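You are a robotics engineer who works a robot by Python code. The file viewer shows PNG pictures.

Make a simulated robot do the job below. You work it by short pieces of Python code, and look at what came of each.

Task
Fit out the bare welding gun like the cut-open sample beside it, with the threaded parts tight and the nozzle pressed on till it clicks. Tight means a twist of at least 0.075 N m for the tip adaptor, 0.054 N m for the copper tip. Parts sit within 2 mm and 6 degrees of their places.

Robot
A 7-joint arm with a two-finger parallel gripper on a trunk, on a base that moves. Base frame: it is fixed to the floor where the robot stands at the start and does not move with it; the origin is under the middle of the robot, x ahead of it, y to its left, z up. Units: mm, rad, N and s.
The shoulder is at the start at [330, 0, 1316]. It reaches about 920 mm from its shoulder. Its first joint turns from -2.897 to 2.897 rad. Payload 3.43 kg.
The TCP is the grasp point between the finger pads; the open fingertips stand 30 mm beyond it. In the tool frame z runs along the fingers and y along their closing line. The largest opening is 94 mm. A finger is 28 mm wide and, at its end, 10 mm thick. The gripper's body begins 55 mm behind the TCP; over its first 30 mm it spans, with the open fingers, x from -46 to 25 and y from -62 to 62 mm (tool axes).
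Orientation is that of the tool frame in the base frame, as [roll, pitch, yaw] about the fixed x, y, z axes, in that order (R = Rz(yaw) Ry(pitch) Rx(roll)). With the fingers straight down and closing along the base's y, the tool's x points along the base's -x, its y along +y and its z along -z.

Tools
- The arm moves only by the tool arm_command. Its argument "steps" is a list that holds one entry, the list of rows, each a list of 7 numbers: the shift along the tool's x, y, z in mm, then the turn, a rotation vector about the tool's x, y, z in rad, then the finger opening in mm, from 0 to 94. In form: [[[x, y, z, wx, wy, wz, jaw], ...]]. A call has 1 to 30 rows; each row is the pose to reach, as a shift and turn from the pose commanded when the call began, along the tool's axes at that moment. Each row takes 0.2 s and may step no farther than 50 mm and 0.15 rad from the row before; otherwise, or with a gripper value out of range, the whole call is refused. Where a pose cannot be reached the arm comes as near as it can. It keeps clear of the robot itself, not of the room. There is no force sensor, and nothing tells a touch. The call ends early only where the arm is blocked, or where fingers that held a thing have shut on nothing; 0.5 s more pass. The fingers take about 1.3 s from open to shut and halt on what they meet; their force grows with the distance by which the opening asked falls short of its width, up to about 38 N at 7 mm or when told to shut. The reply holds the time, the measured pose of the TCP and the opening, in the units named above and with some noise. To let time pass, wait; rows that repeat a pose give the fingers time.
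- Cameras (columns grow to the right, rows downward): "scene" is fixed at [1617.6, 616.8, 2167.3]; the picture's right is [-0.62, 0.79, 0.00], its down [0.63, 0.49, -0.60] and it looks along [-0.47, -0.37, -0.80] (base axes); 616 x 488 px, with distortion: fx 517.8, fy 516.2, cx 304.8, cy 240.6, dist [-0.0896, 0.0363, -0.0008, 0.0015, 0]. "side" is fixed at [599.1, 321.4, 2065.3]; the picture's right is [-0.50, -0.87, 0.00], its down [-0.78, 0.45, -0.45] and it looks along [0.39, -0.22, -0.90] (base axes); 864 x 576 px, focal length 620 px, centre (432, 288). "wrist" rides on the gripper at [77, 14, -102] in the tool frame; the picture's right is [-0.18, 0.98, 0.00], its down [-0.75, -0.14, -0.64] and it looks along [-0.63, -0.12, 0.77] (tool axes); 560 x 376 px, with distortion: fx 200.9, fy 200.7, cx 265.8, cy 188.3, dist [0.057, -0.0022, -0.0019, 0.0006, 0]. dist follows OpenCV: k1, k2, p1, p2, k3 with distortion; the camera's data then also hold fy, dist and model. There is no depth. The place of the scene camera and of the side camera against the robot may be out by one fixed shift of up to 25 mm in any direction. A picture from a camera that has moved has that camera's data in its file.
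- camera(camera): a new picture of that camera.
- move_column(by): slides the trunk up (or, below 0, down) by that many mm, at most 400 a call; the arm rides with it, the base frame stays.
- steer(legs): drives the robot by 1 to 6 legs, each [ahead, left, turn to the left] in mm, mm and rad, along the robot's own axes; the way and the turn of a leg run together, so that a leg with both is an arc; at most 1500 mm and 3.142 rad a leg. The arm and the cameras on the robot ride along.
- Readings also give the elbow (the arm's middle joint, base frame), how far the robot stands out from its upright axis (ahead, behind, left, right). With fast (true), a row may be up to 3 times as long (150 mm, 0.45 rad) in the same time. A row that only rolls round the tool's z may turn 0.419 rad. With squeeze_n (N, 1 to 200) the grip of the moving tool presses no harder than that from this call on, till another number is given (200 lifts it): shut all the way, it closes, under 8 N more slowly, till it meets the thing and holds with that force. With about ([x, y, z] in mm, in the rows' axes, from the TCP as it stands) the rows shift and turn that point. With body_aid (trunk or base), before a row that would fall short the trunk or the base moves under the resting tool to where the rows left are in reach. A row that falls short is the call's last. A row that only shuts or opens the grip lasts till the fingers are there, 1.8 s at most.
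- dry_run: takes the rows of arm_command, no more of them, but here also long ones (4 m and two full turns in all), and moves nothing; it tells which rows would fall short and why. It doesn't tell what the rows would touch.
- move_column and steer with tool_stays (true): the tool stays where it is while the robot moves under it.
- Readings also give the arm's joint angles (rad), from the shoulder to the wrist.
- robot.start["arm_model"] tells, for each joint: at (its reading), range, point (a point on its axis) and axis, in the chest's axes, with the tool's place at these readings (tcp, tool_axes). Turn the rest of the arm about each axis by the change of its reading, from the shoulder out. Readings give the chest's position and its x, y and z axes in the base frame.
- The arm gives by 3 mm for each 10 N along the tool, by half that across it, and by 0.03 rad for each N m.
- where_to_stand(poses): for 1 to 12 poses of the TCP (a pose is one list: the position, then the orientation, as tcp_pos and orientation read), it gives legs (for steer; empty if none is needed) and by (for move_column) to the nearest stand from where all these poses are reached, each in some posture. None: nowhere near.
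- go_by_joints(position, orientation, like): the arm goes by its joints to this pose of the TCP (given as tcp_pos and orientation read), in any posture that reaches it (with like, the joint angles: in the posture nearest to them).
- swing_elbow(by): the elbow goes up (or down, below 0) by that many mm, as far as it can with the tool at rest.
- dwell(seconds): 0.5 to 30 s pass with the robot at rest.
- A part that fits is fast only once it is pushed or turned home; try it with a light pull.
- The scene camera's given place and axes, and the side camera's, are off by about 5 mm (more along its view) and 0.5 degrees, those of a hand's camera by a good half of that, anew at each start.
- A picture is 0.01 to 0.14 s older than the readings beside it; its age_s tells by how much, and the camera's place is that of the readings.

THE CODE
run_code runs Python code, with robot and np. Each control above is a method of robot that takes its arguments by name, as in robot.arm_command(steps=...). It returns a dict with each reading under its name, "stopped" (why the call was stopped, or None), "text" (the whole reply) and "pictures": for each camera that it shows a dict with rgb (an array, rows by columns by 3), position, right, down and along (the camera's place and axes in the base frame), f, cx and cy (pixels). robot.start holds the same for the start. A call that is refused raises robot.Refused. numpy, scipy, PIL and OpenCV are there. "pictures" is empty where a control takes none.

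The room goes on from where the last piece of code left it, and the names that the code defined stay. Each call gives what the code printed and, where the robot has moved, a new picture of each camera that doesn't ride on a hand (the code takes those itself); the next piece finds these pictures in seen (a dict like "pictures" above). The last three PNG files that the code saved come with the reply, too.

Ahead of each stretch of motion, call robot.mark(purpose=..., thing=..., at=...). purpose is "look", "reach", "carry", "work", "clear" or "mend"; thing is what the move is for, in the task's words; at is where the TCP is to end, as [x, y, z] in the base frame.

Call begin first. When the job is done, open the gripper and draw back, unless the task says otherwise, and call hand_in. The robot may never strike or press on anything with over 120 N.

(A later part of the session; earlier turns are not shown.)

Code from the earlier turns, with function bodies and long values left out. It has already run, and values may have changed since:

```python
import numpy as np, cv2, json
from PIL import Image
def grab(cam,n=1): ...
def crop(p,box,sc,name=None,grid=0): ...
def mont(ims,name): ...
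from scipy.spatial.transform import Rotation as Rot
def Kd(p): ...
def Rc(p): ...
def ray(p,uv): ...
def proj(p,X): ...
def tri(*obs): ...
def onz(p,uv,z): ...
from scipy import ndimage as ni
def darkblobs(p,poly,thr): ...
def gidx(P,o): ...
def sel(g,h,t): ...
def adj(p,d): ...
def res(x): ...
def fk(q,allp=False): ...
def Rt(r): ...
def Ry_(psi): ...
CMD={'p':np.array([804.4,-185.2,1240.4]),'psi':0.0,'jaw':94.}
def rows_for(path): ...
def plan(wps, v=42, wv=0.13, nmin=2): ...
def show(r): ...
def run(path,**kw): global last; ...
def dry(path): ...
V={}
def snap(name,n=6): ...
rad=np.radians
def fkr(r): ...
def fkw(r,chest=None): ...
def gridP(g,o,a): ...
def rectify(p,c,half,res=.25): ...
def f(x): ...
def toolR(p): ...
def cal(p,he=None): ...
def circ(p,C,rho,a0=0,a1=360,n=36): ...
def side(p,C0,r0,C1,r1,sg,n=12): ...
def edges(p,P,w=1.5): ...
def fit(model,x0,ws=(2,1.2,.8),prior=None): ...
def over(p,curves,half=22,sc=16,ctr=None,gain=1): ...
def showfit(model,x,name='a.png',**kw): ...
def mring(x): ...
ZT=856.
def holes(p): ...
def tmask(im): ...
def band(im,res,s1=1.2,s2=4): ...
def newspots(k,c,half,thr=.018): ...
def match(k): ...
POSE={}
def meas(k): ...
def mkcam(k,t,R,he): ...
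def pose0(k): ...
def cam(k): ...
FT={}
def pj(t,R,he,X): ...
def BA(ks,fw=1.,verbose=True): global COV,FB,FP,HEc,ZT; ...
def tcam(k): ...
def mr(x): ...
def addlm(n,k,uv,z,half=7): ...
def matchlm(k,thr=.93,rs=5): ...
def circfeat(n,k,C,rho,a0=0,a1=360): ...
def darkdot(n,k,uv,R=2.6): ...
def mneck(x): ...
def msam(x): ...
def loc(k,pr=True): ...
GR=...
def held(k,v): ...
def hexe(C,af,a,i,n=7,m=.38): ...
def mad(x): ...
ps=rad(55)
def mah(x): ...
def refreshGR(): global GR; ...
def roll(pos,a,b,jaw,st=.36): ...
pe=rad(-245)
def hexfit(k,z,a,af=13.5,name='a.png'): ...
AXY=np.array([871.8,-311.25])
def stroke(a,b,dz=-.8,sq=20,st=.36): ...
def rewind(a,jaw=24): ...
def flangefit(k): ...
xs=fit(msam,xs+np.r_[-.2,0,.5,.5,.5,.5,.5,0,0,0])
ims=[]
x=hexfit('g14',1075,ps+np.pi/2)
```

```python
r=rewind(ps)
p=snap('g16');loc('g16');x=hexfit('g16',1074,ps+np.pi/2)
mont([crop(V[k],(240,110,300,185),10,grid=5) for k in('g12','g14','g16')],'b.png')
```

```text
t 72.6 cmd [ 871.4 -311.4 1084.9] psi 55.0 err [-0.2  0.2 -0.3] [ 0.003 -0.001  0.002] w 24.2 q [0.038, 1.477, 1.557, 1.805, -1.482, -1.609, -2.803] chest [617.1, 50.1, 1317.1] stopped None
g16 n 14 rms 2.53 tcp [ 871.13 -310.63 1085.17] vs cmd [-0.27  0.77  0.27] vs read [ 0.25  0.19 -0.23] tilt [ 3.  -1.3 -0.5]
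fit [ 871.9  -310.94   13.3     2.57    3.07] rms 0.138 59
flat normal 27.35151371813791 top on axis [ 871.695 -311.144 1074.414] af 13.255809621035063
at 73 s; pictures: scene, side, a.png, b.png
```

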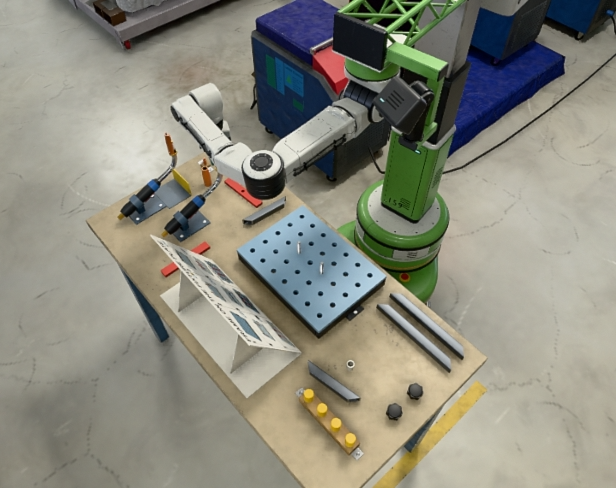

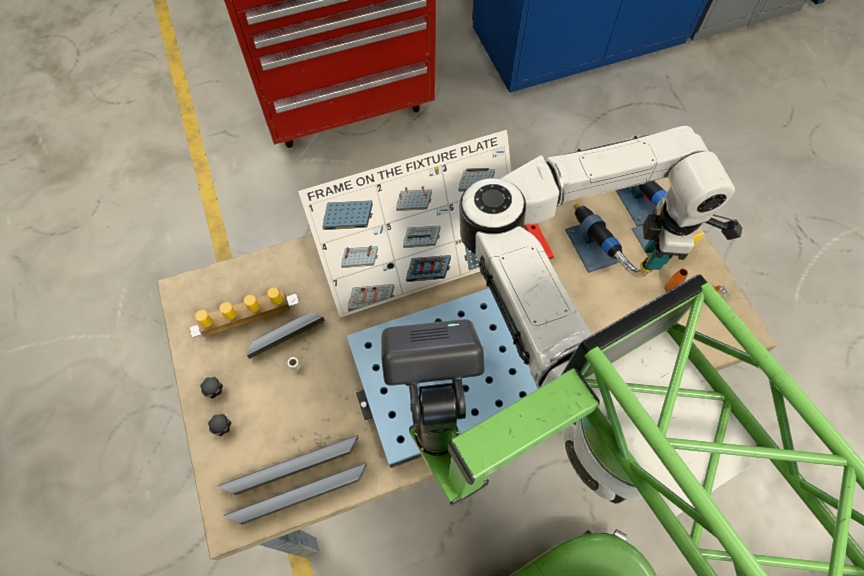

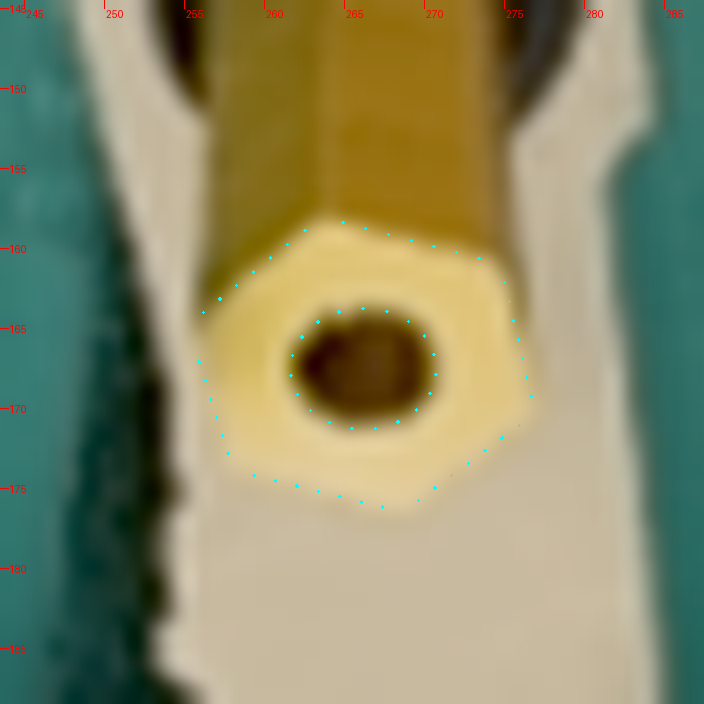

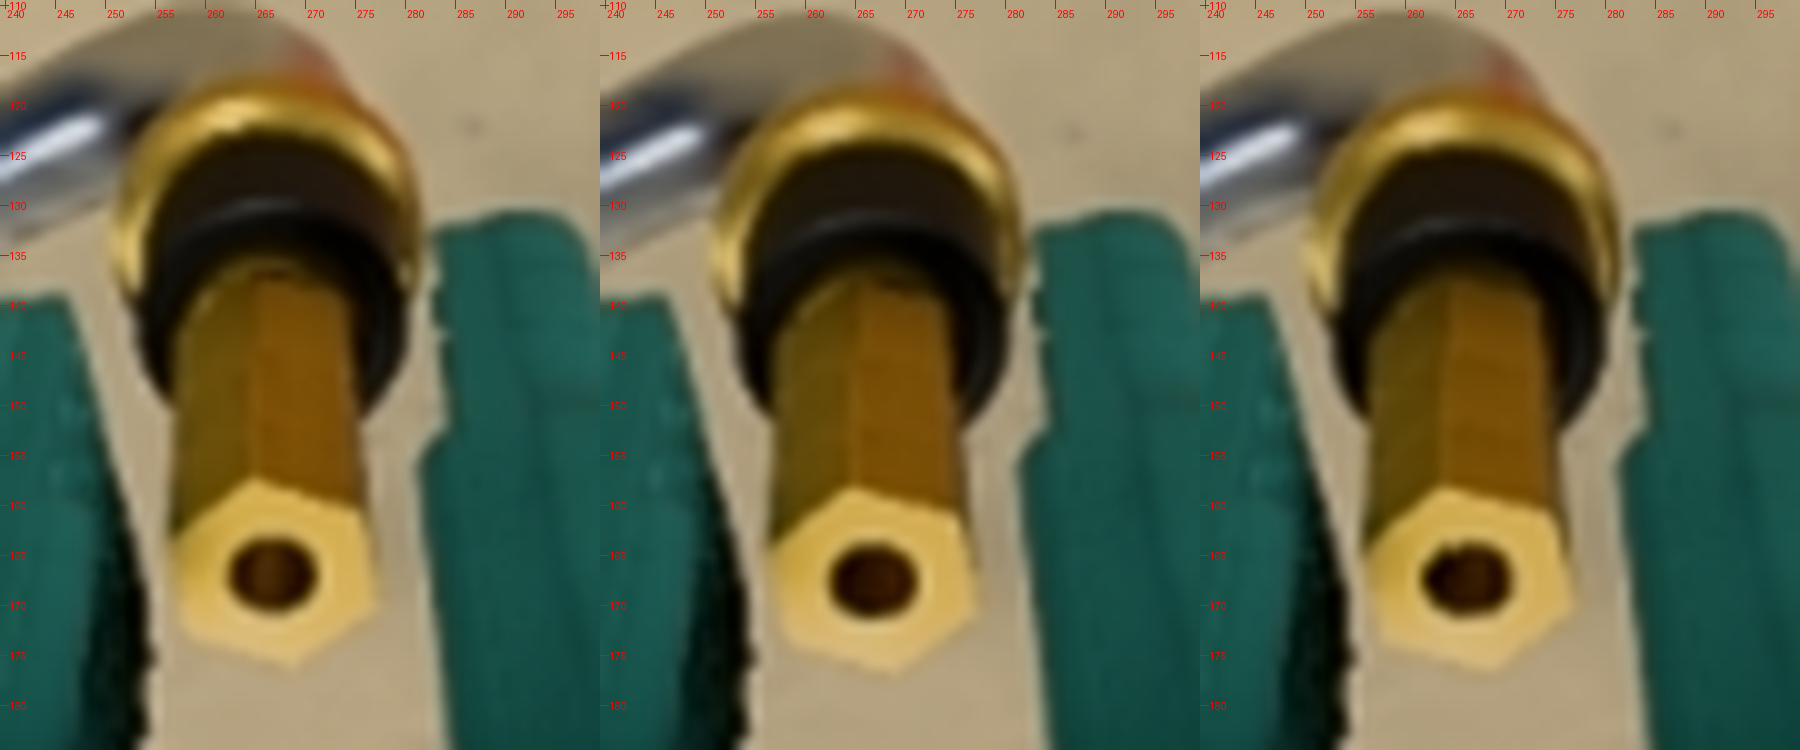

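```python
def yawerr(r):
    return Rot.from_matrix(fkw(r)[1]@Ry_(CMD['psi']).T).as_rotvec()[2]*1000
def creep(b,step,w0,tag):
    i=0
    while CMD['psi']>b+1e-6:
        a=CMD['psi'];r=run(roll(list(CMD['p']),a,max(b,a-step),0));print('  yaw lag',yawerr(r).round(1));i+=1
        if r['gripper_width']>w0+.35 or r['stopped'] or yawerr(r)>5: return True
    return False
r=stroke(ps,ps-rad(50),-.8);print(yawerr(r))
hit=r['gripper_width']>13.65 or creep(pe,rad(50),13.3,'s5')
p=snap('g17');loc('g17');print(hit);mont([crop(V[k],(240,110,300,185),12,grid=5) for k in('g15','g17')],'b.png')
```

```text
t 75.0 cmd [ 871.4 -311.4 1084.1] psi 5.0 err [-0.2  0.3  0.7] [-0.003 -0.    -0.001] w 13.2 q [0.037, 1.494, 1.571, 1.805, -1.494, -1.585, -1.929] chest [617.1, 50.1, 1316.6] stopped None
-0.9265720254569356
t 76.4 cmd [ 871.4 -311.4 1084.1] psi -45.0 err [-0.2  0.1  0.5] [-0.001  0.001 -0.007] w 13.2 q [0.038, 1.508, 1.583, 1.803, -1.508, -1.571, -1.051] chest [617.7, 49.2, 1315.7] stopped None
  yaw lag -6.2
t 77.5 cmd [ 871.4 -311.4 1084.1] psi -95.0 err [-0.4  0.2  0.3] [-0.003  0.002 -0.003] w 13.2 q [0.037, 1.538, 1.607, 1.805, -1.529, -1.538, -0.183] chest [617.4, 50.1, 1314.7] stopped None
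  yaw lag -3.6
t 78.8 cmd [ 871.4 -311.4 1084.1] psi -145.0 err [-0.5 -0.9  1. ] [-0.002 -0.002 -0.005] w 13.2 q [0.038, 1.543, 1.62, 1.805, -1.531, -1.527, 0.691] chest [618.4, 50.5, 1317.0] stopped None
  yaw lag -6.1
t 80.4 cmd [ 871.4 -311.4 1084.1] psi -195.0 err [-0.9 -0.7  1. ] [-0.002  0.004  0.002] w 13.2 q [0.037, 1.539, 1.616, 1.805, -1.532, -1.531, 1.557] chest [618.4, 50.5, 1317.0] stopped None
  yaw lag 1.7
t 81.6 cmd [ 871.4 -311.4 1084.1] psi -245.0 err [ 0.4 -1.   1.1] [ 0.002  0.    -0.002] w 12.9 q [0.04, 1.552, 1.627, 1.801, -1.539, -1.52, 2.435] chest [617.3, 49.1, 1317.6] stopped None
  yaw lag -2.8
g17 n 12 rms 1.25 tcp [ 871.93 -312.19 1085.31] vs cmd [ 0.53 -0.79  1.21] vs read [-0.    0.17 -0.19] tilt [ 1.4 -0.2  0.7]
False
at 82 s; pictures: scene, side, b.png
```

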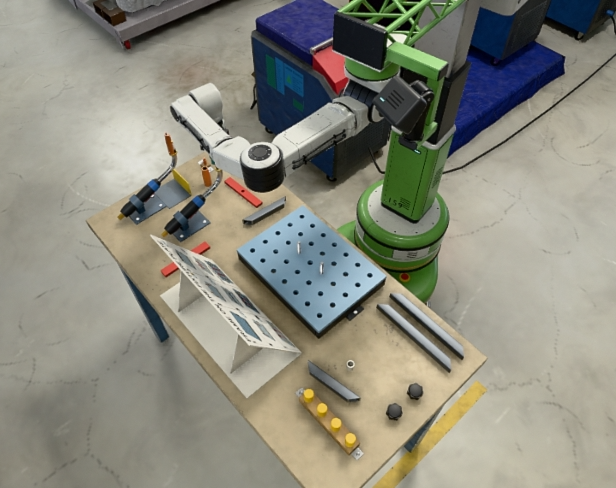

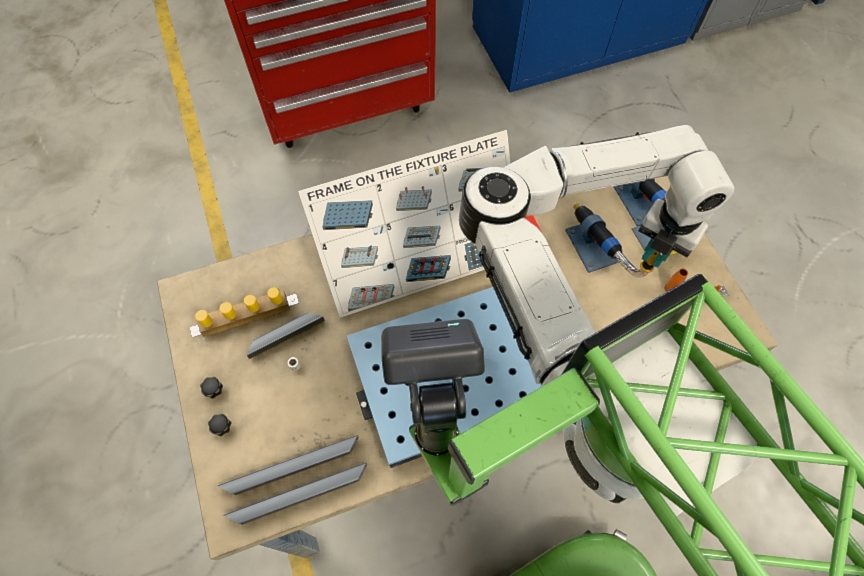

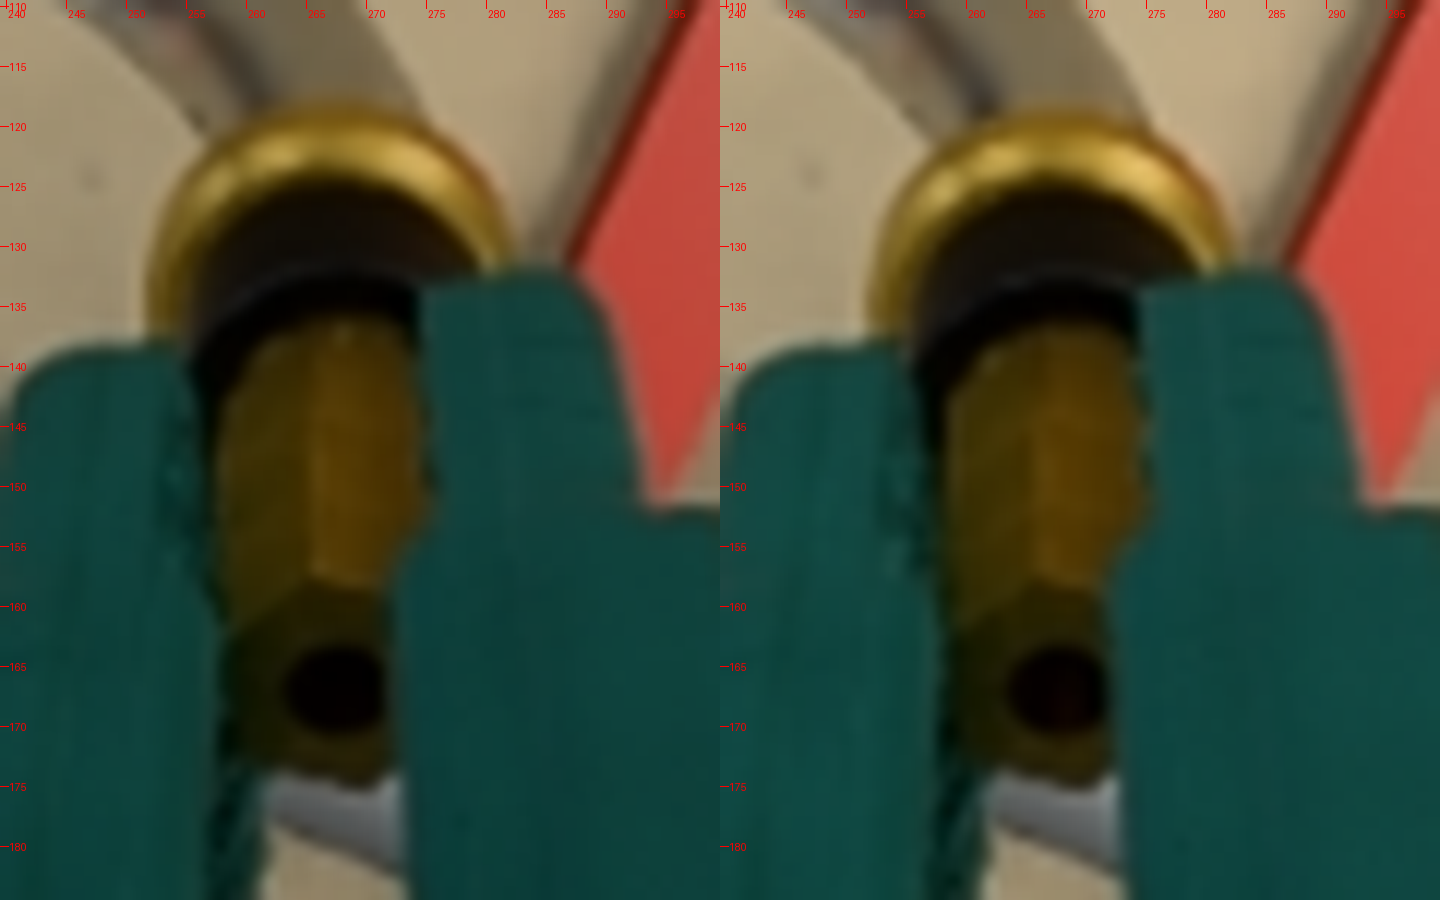

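```python
r=rewind(ps)
p=snap('g18');loc('g18');x=hexfit('g18',1073.5,ps+np.pi/2)
mont([crop(V[k],(240,110,300,185),10,grid=5) for k in('g14','g16','g18')],'b.png')
```

```text
t 85.4 cmd [ 871.4 -311.4 1084.1] psi 55.0 err [-0.5 -1.4  1. ] [0.003 0.002 0.003] w 23.9 q [0.042, 1.487, 1.566, 1.799, -1.492, -1.599, -2.806] chest [618.2, 50.1, 1316.3] stopped None
g18 n 15 rms 2.92 tcp [ 871.29 -312.   1084.85] vs cmd [-0.11 -0.6   0.75] vs read [ 0.39  0.24 -0.27] tilt [4.  1.3 4.1]
fit [ 871.7  -311.41   13.14    2.54    3.03] rms 0.172 62
flat normal 25.35210417444162 top on axis [ 871.832 -311.281 1073.229] af 13.175954526374642
at 85 s; pictures: scene, side, a.png, b.png
```

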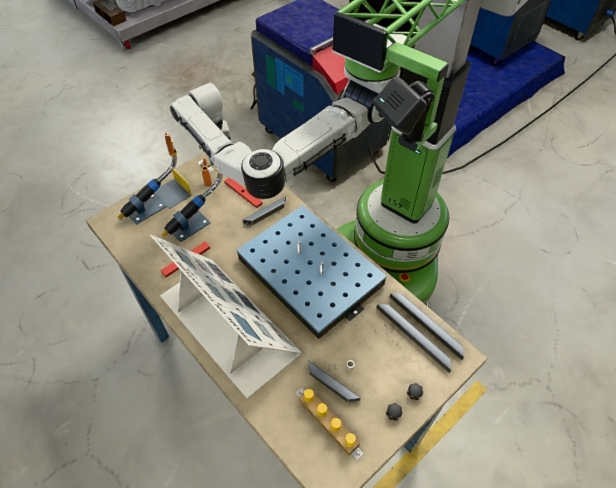

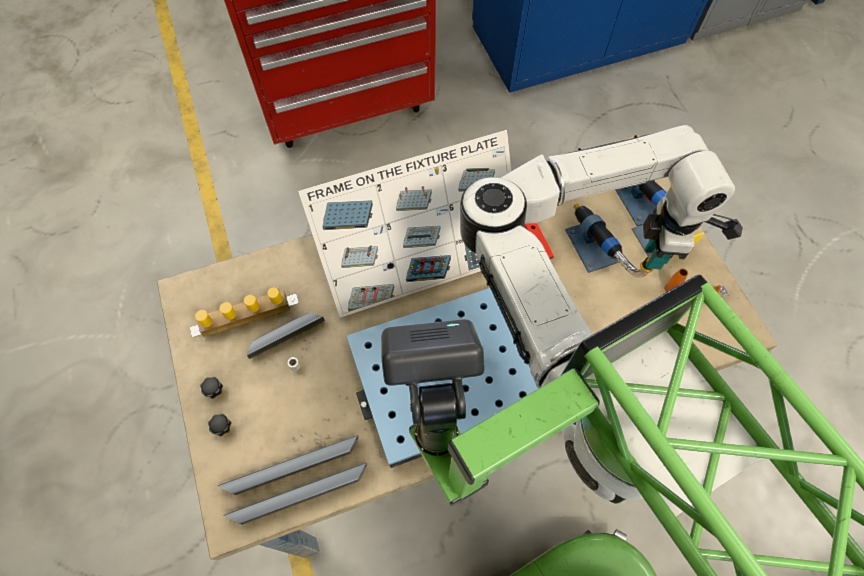

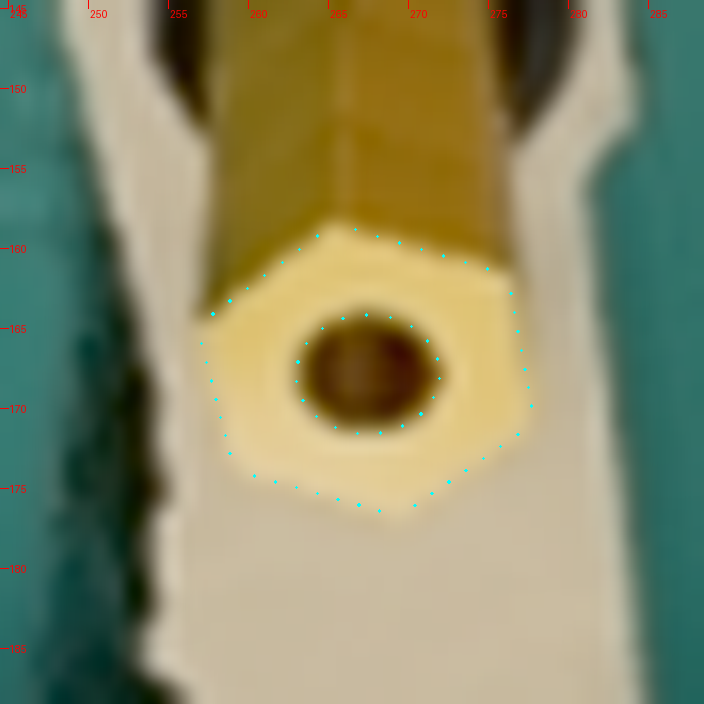

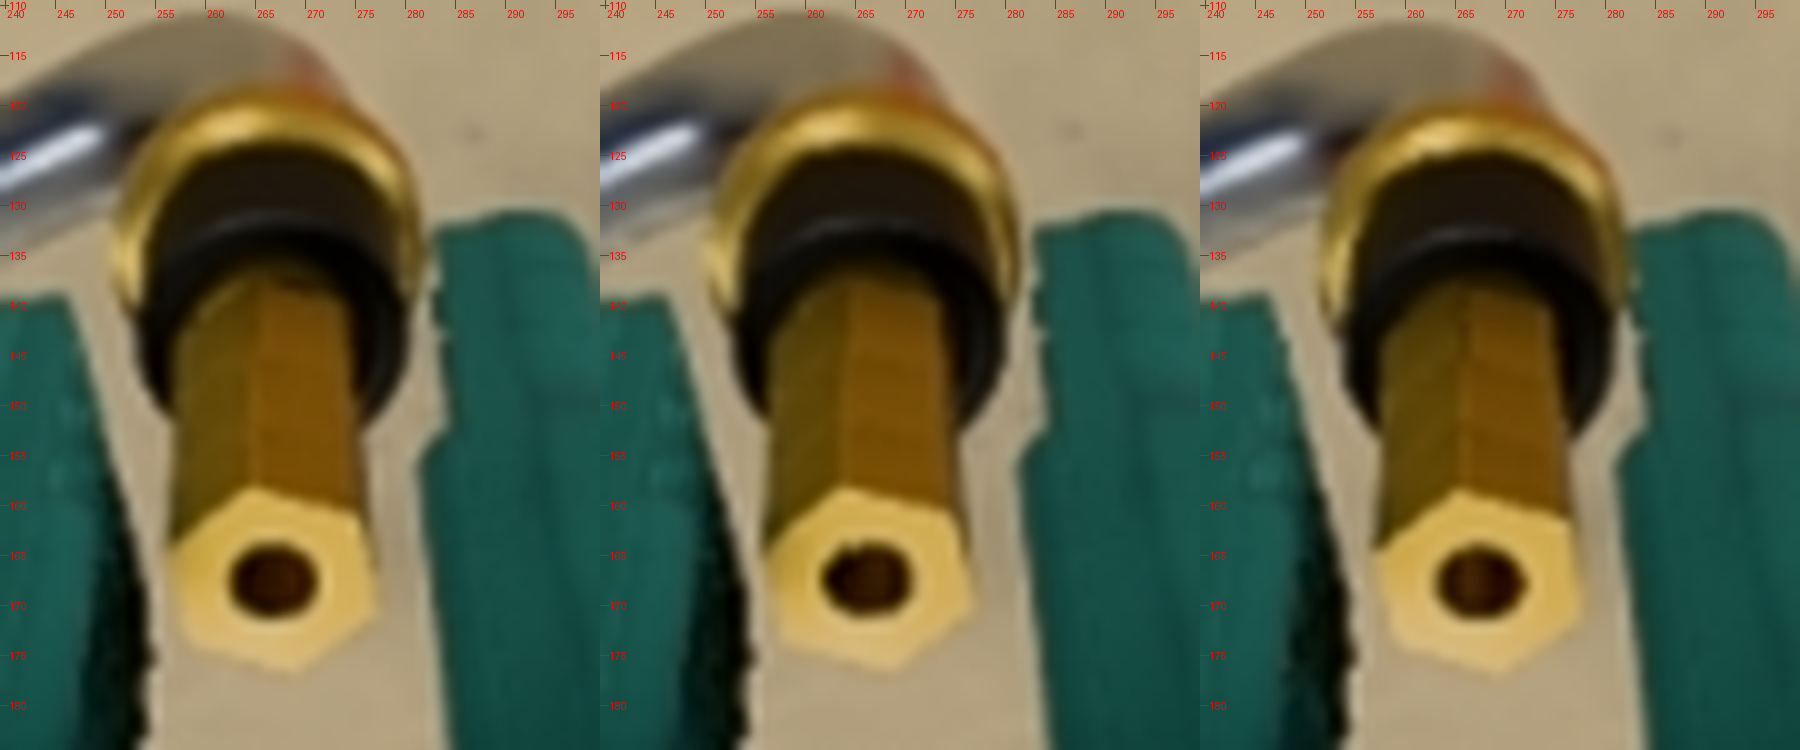

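```python
r=stroke(ps,ps-rad(45),-.3);print(yawerr(r))
hit=r['gripper_width']>13.65 or yawerr(r)>5 or creep(pe,rad(45),13.25,'s6')
p=snap('g19');loc('g19');print(hit);mont([crop(V[k],(240,110,300,185),12,grid=5) for k in('g17','g19')],'b.png')
```

```text
t 88.2 cmd [ 871.4 -311.4 1083.8] psi 10.0 err [-0.1 -0.9  1.7] [-0.002 -0.     0.   ] w 13.3 q [0.038, 1.501, 1.574, 1.805, -1.499, -1.581, -2.019] chest [618.2, 50.1, 1315.9] stopped None
0.3982310657002457
t 89.4 cmd [ 871.4 -311.4 1083.8] psi -35.0 err [ 0.3 -0.3  1.9] [0.    0.003 0.002] w 13.9 q [0.038, 1.52, 1.595, 1.801, -1.518, -1.559, -1.236] chest [618.2, 50.3, 1316.5] stopped None
  yaw lag 5.6
g19 n 27 rms 2.05 tcp [ 871.58 -311.32 1084.73] vs cmd [0.18 0.08 0.93] vs read [-0.5  -0.27 -0.88] tilt [-1.1  3.7  5.3]
True
at 89 s; pictures: scene, side, b.png
```

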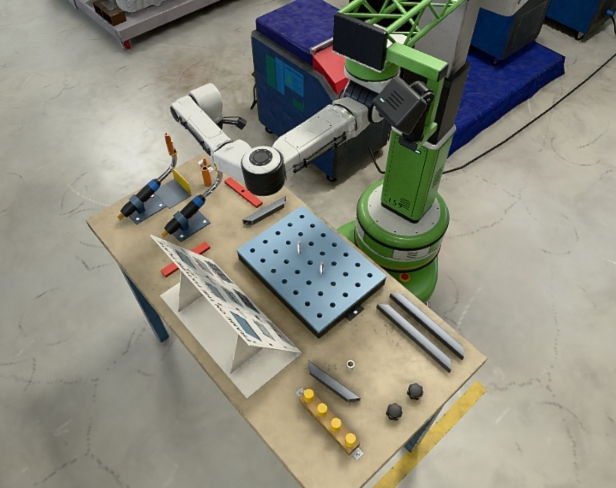

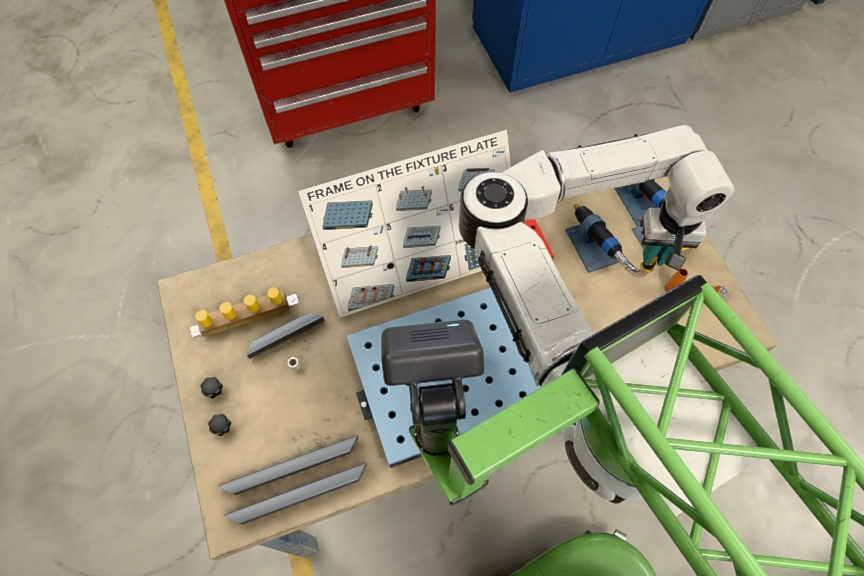

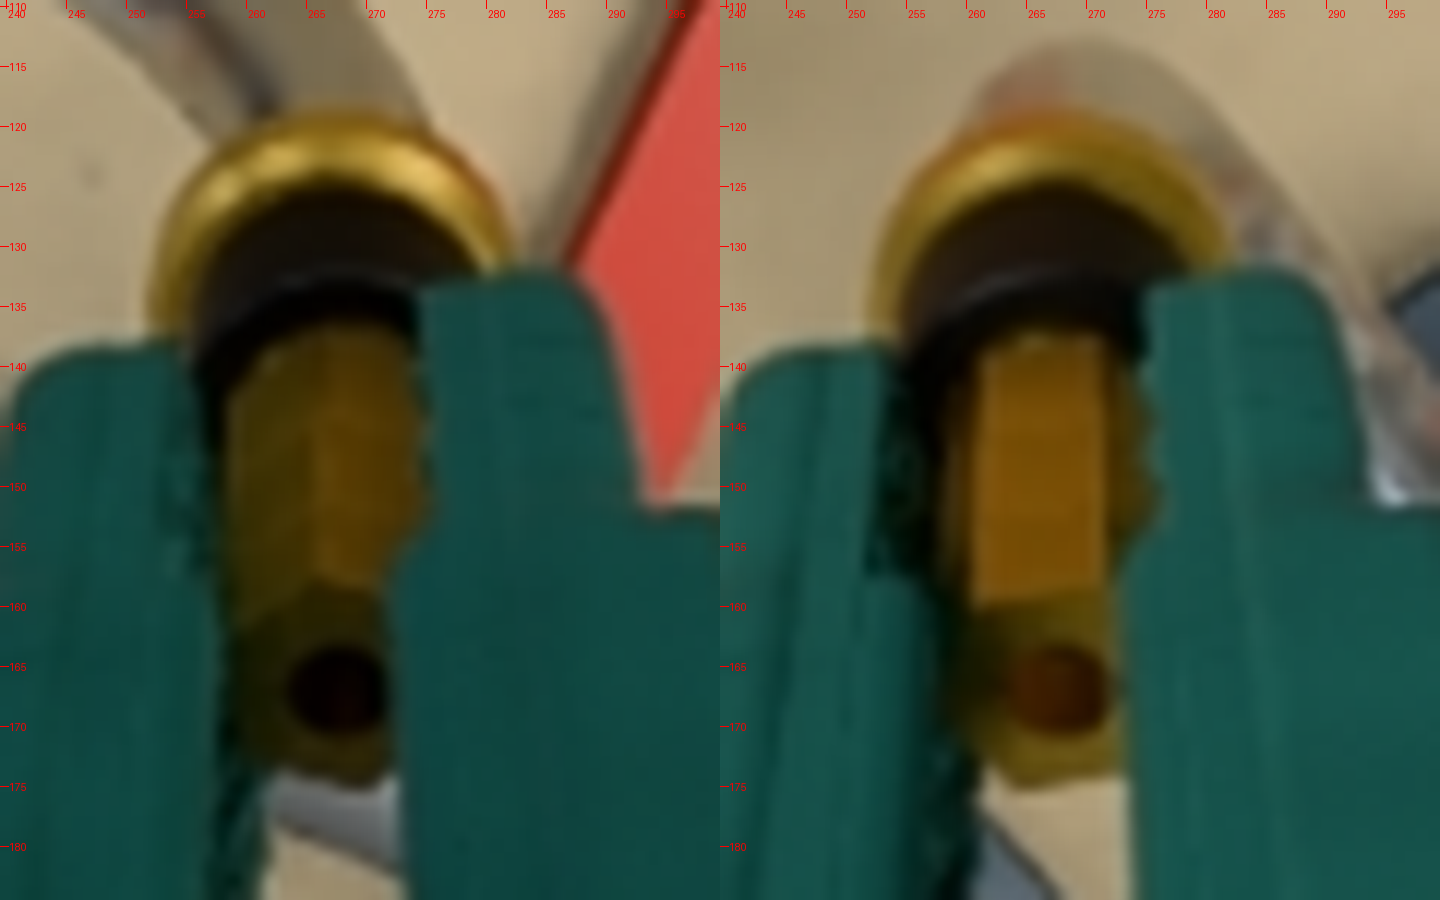

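```python
p0=CMD['p'].copy()
r=run([[p0[0],p0[1],p0[2]+4,CMD['psi'],0]]);p=snap('g20');loc('g20')
vs=[cam('a1'),cam('a2')]
def mdf(x):
    o=[]
    for p in vs:
        C=np.array(x[:3]);o+=[(p,circ(p,C,x[3])),(p,circ(p,C,x[4]))]
    return o
xd=fit(mdf,[*FP['diff'],10.5,7.7]);showfit(mdf,xd)
def unwrap(p,c,rho,z0,z1,name=None,sc=10):
    d=p['position']-np.r_[c,0];az=np.degrees(np.arctan2(d[1],d[0]));a=np.arange(az-80,az+80,.25);z=np.arange(z1,z0,-1/sc)
    A,Z=np.meshgrid(rad(a),z);P=np.c_[c[0]+rho*np.cos(A.ravel()),c[1]+rho*np.sin(A.ravel()),Z.ravel()];uv=proj(p,P).reshape(*A.shape,2).astype(np.float32)
    im=cv2.remap(p['rgb'],uv[...,0],uv[...,1],cv2.INTER_CUBIC);return im,a,z
ims=[]
for p,c,z0 in((vs[0],xd[:2],ZT),(vs[1],xd[:2],ZT),(cam('r1'),xd[:2],ZT),(cam('g4'),xs[:2],1043)):
    im,a,z=unwrap(p,c,10.5,z0+5,z0+19);g=im.mean(2);g=g-ni.gaussian_filter(g,25);pk=np.argwhere((g==ni.minimum_filter(g,80))&(g<-15));print([(round(a[j]%360),round(z[i]-z0,1)) for i,j in pk]);ims.append(im)
Image.fromarray(np.vstack([i[:,:640] for i in ims])).save('b.png')
```

```text
t 89.7 cmd [ 871.4 -311.4 1087.8] psi -35.0 err [ 0.3 -0.3 -2.1] [0.    0.003 0.002] w 13.6 q [0.038, 1.52, 1.593, 1.801, -1.52, -1.56, -1.234] chest [618.4, 50.0, 1316.2] stopped None
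g20 n 25 rms 1.68 tcp [ 871.6  -311.44 1084.85] vs cmd [ 0.2  -0.04 -2.95] vs read [-0.4  -0.22 -0.91] tilt [-0.4  4.1  3.6]
fit [1094.63  364.21  883.22   10.49    7.72] rms 0.176 144
[(117, np.float64(12.1)), (174, np.float64(11.8))]
[(65, np.float64(15.3)), (176, np.float64(12.3)), (114, np.float64(11.7))]
[(175, np.float64(11.8)), (234, np.float64(11.5))]
[(82, np.float64(12.0)), (140, np.float64(12.0)), (202, np.float64(11.3))]
at 90 s; pictures: scene, side, a.png, b.png
```

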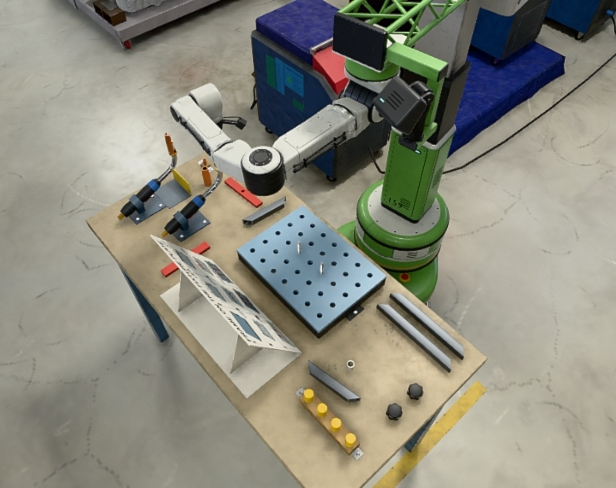

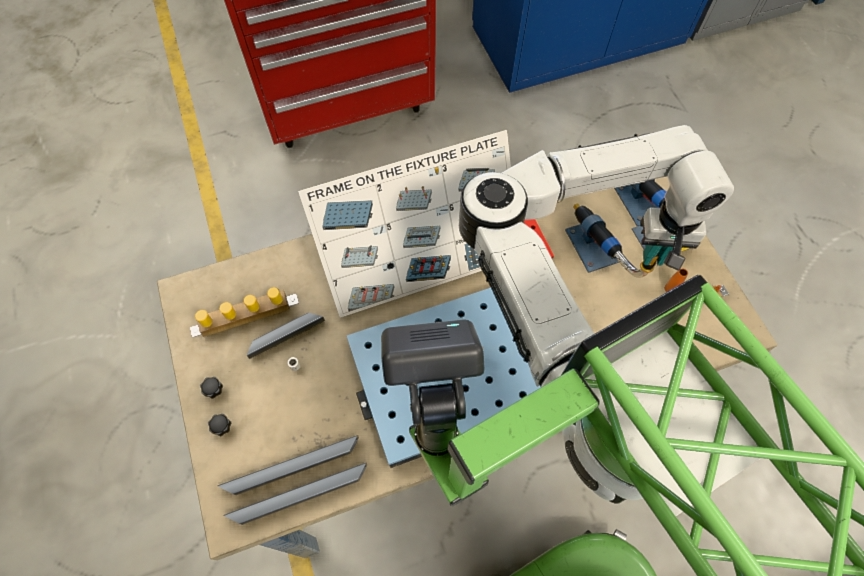

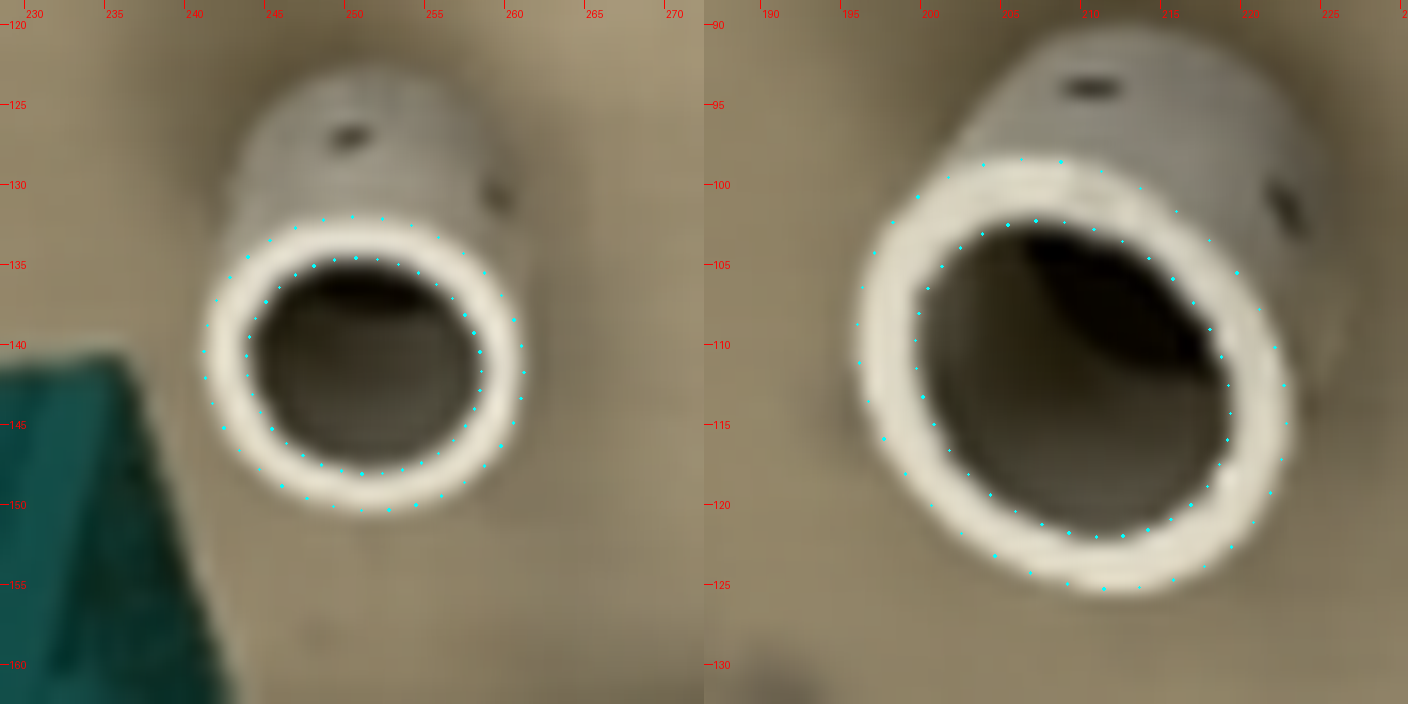

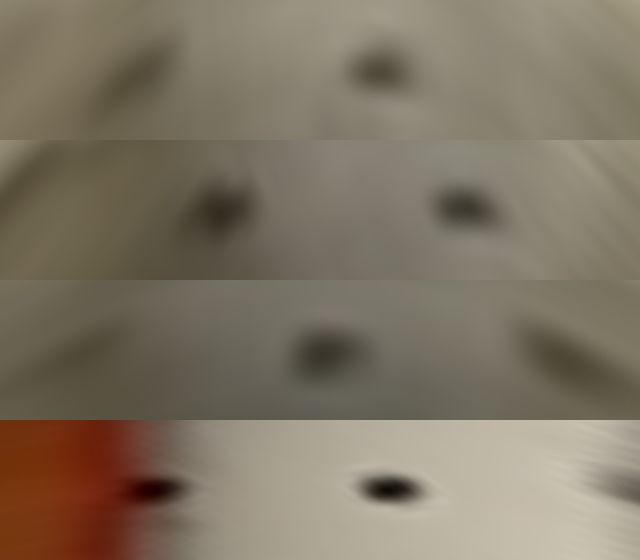

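```python
robot.mark(purpose='clear',thing='tip adaptor',at=[871.4,-311.4,1130])
pq=CMD['psi'];r=run([[*CMD['p'],pq,34]])
p=snap('g21');loc('g21');x=hexfit('g21',1073,rad(20),name='c.png')
robot.mark(purpose='reach',thing='gas diffuser',at=[1094.6,364.2,900])
pd=rad(-26)
r=run(plan([[871.4,-311.4,1120,pq,34],[880,-268,1145,pq,36],[935,50,1115,rad(-30),38],[1060,335,1000,pd,38],[1094,364,922,pd,38]]))
p=snap('d1');loc('d1');vs=[cam('d1')];xd1=fit(mdf,xd,prior=lambda x:(x[2]-883.2)*20);showfit(mdf,xd1,half=40,sc=10)
```

```text
t 90.7 cmd [ 871.4 -311.4 1087.8] psi -35.0 err [0.7 0.2 1.1] [ 0.     0.003 -0.007] w 33.8 q [0.037, 1.522, 1.59, 1.801, -1.524, -1.564, -1.223] chest [618.3, 50.1, 1316.5] stopped None
g21 n 24 rms 1.54 tcp [ 871.93 -311.36 1087.64] vs cmd [ 0.53  0.04 -0.16] vs read [-0.26 -0.43 -0.84] tilt [-0.9  3.8 -4.9]
fit [ 871.99 -311.23   13.1     0.43    3.14] rms 0.185 46
flat normal 24.83912952403435 top on axis [ 871.905 -311.146 1073.189] af 13.079136290044262
t 96.1 cmd [1094.  364.  922.] psi -26.0 err [ 1.1 -0.6  1.7] [ 0.001 -0.    -0.003] w 36.6 q [-1.23, 1.215, 1.562, 1.122, -1.244, -1.426, 0.541] chest [618.1, 50.6, 1315.2] stopped None
d1 n 7 rms 2.13 tcp [1094.79  364.22  922.8 ] vs cmd [0.79 0.22 0.8 ] vs read [-0.19  0.14  0.09] tilt [ 0.5 -0.3 -2.7]
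fit [1094.38  364.26  883.2    10.44    7.8 ] rms 0.267 70
at 96 s; pictures: scene, side, c.png, a.png
```

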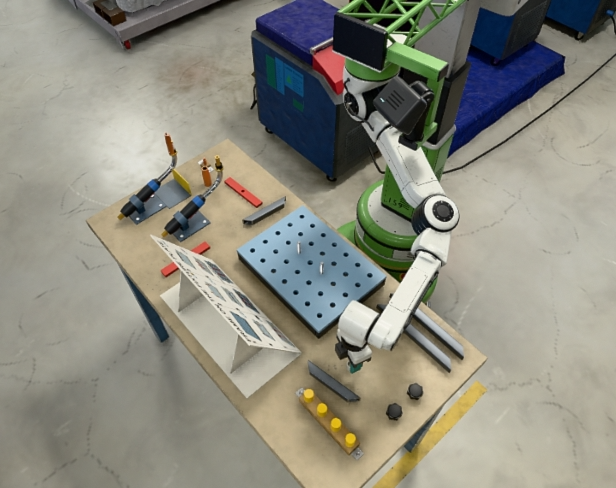

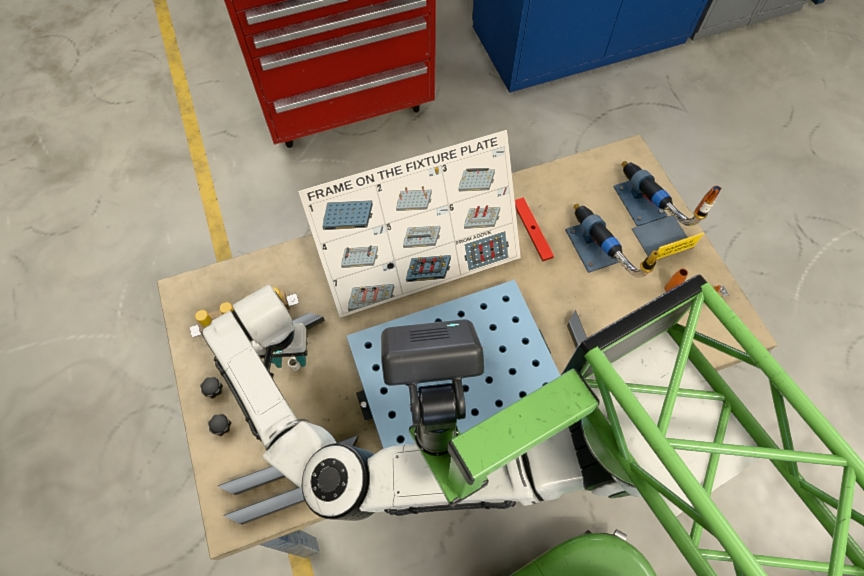

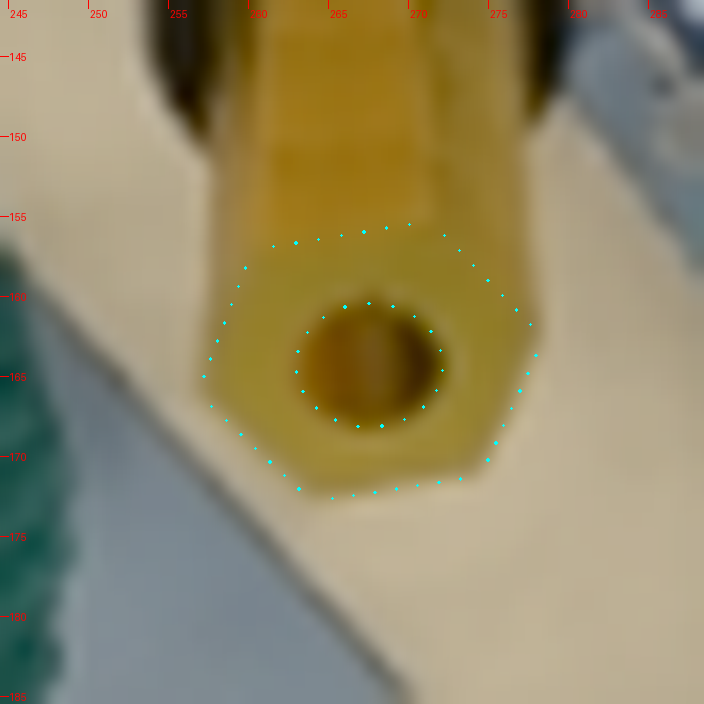

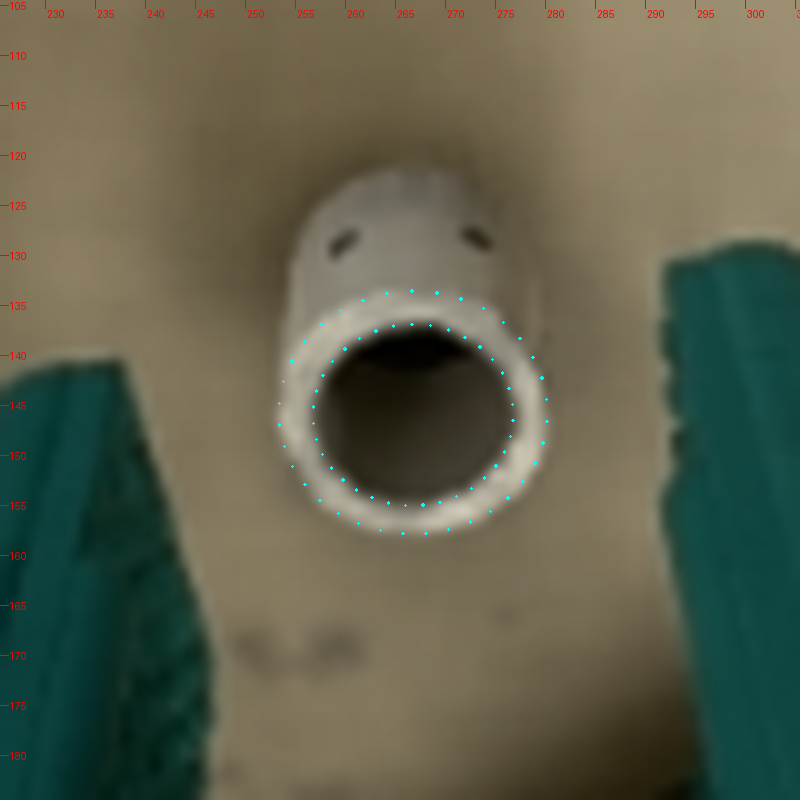

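```python
g=[1093.7,364.05,899.5,pd]
r=run(np.vstack([plan([[*g,38]],v=18),[*g,0]]),squeeze_n=16)
p=snap('d2');loc('d2')
p=tcam('d2');zt=883.2-POSE['d2'][0][2]
def mdh(x):
    C=np.r_[x[:2],zt];B=np.r_[x[2:4],zt-24]
    return [(p,circ(p,C,7.75,-50,230)),(p,circ(p,C,10.47,-40,40,12)),(p,circ(p,C,10.47,140,220,12)),(p,circ(p,B,10.47,-60,70,24))]
xh=fit(mdh,[0,0,0,0]);showfit(mdh,xh,half=28);print(zt)
```

```text
t 99.2 cmd [1093.7  364.   899.5] psi -26.0 err [1.6 0.1 1.5] [ 0.001 -0.    -0.003] w 20.4 q [-1.218, 1.182, 1.566, 1.082, -1.222, -1.396, 0.562] chest [618.1, 50.6, 1315.3] stopped None
d2 n 5 rms 2.43 tcp [1095.14  363.96  900.55] vs cmd [ 1.44 -0.09  1.05] vs read [-0.04  0.15 -0.28] tilt [-1.2  0.1 -3.8]
fit [-0.79  0.52 -0.43  0.29] rms 0.222 79
-17.349991367776852
at 99 s; pictures: scene, side, a.png
```

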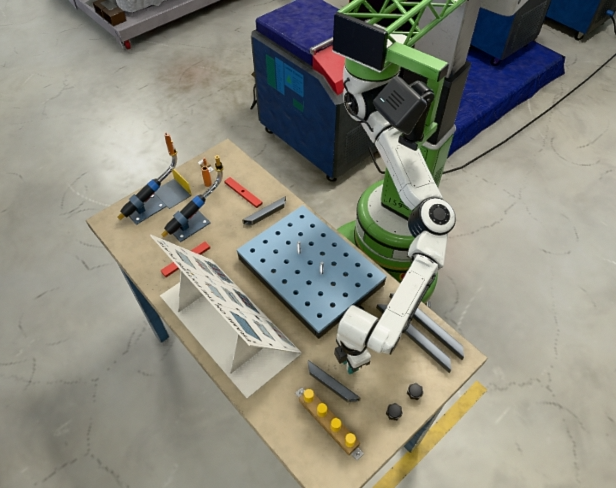

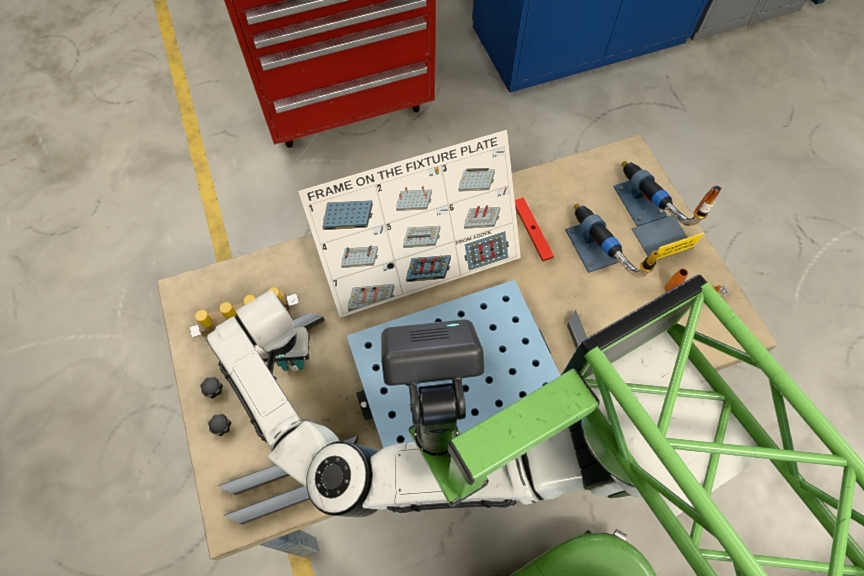

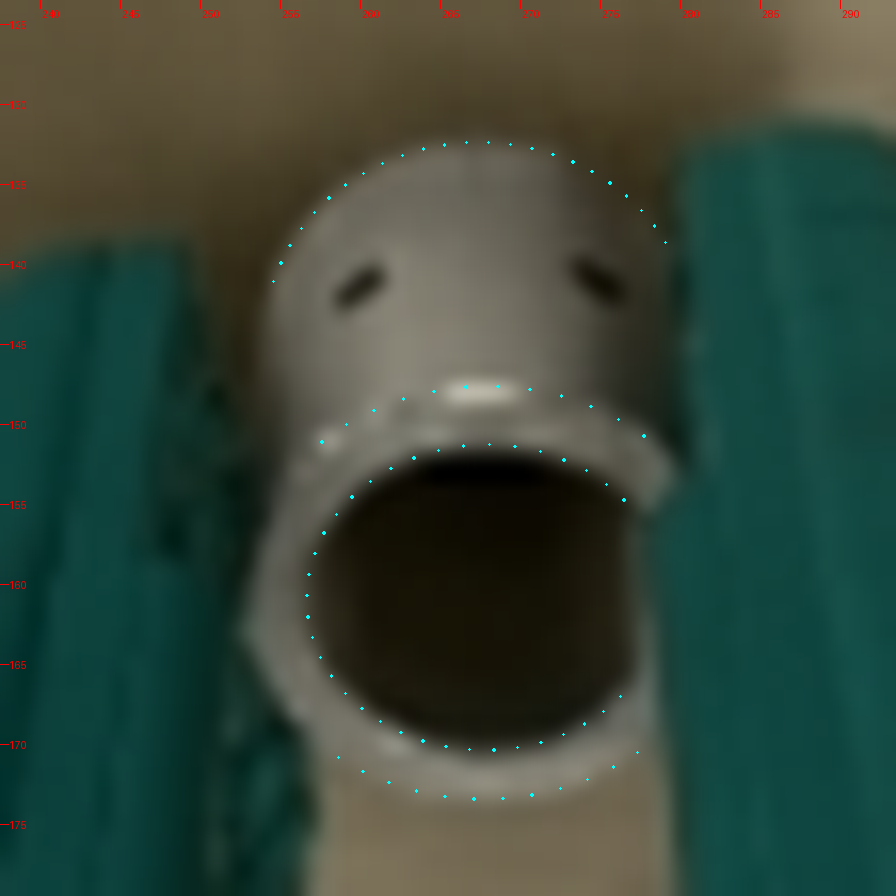

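```python
robot.mark(purpose='carry',thing='gas diffuser',at=[872.4,-311.6,1084.5])
r=run(plan([[1092,363,940,pd,0],[1035,310,1035,rad(-22),0],[935,50,1135,rad(-12),0],[876,-275,1150,0,0],[872.4,-311.8,1122,0,0]]))
p=snap('d3');loc('d3');crop(p,(240,105,300,185),14,'b.png',grid=5)
p=tcam('d3');xh=fit(mdh,xh);showfit(mdh,xh,half=28);print(held('d3',[*xh[2:4],zt-24]),held('d3',[*xh[:2],zt]))
def resid(k):
    p=cam(k);print(k,{n:(FT[n][k]-proj(p,FP[n])[0]).round(1).tolist() for n in FP if n in FT and k in FT[n]});h=V[k]['holes'];print('  holes',(h[:,2:]-proj(p,gridP(h[:,:2],GR[:3],GR[3]))).round(1).tolist())
resid('d3');resid('g18')
```

```text
t 104.1 cmd [ 872.4 -311.8 1122. ] psi 0.0 err [-1.1 -0.1  1. ] [-0.003  0.001 -0.005] w 20.4 q [0.042, 1.541, 1.511, 1.805, -1.555, -1.634, -1.843] chest [617.4, 50.5, 1315.7] stopped None
d3 n 36 rms 1.23 tcp [ 871.58 -312.25 1122.63] vs cmd [-0.82 -0.45  0.63] vs read [ 0.61 -0.15 -0.34] tilt [-3.7 -1.4 -2.3]
fit [-0.58  0.37 -0.4   0.33] rms 0.229 80
[ 871.235 -312.066 1081.281] [ 871.019 -311.939 1105.281]
d3 {'red2': [0.0, 0.0], 'red3': [-0.0, 0.3], 'tp1': [0.1, 0.0], 'sp1': [-0.1, -0.0], 'sg2': [-0.0, 0.0], 'tab': [0.2, -0.1], 'red4': [-0.1, 0.1], 'bd': [0.1, -0.1], 'sh': [-0.0, 0.1]}
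  holes [[0.0, -0.0], [-0.0, 0.0], [-0.0, -0.0], [0.0, -0.0], [-0.0, 0.0], [-0.0, 0.0], [0.0, -0.1], [0.1, -0.1], [-0.1, 0.1]]
g18 {'red3': [0.3, -0.2], 'sp1': [-0.0, 0.1], 'sg2': [0.1, -0.6]}
  holes [[-0.0, 0.0], [-0.1, 0.2], [-0.0, 0.0], [0.0, 0.1], [-0.1, -0.0]]
at 104 s; pictures: scene, side, b.png, a.png
```

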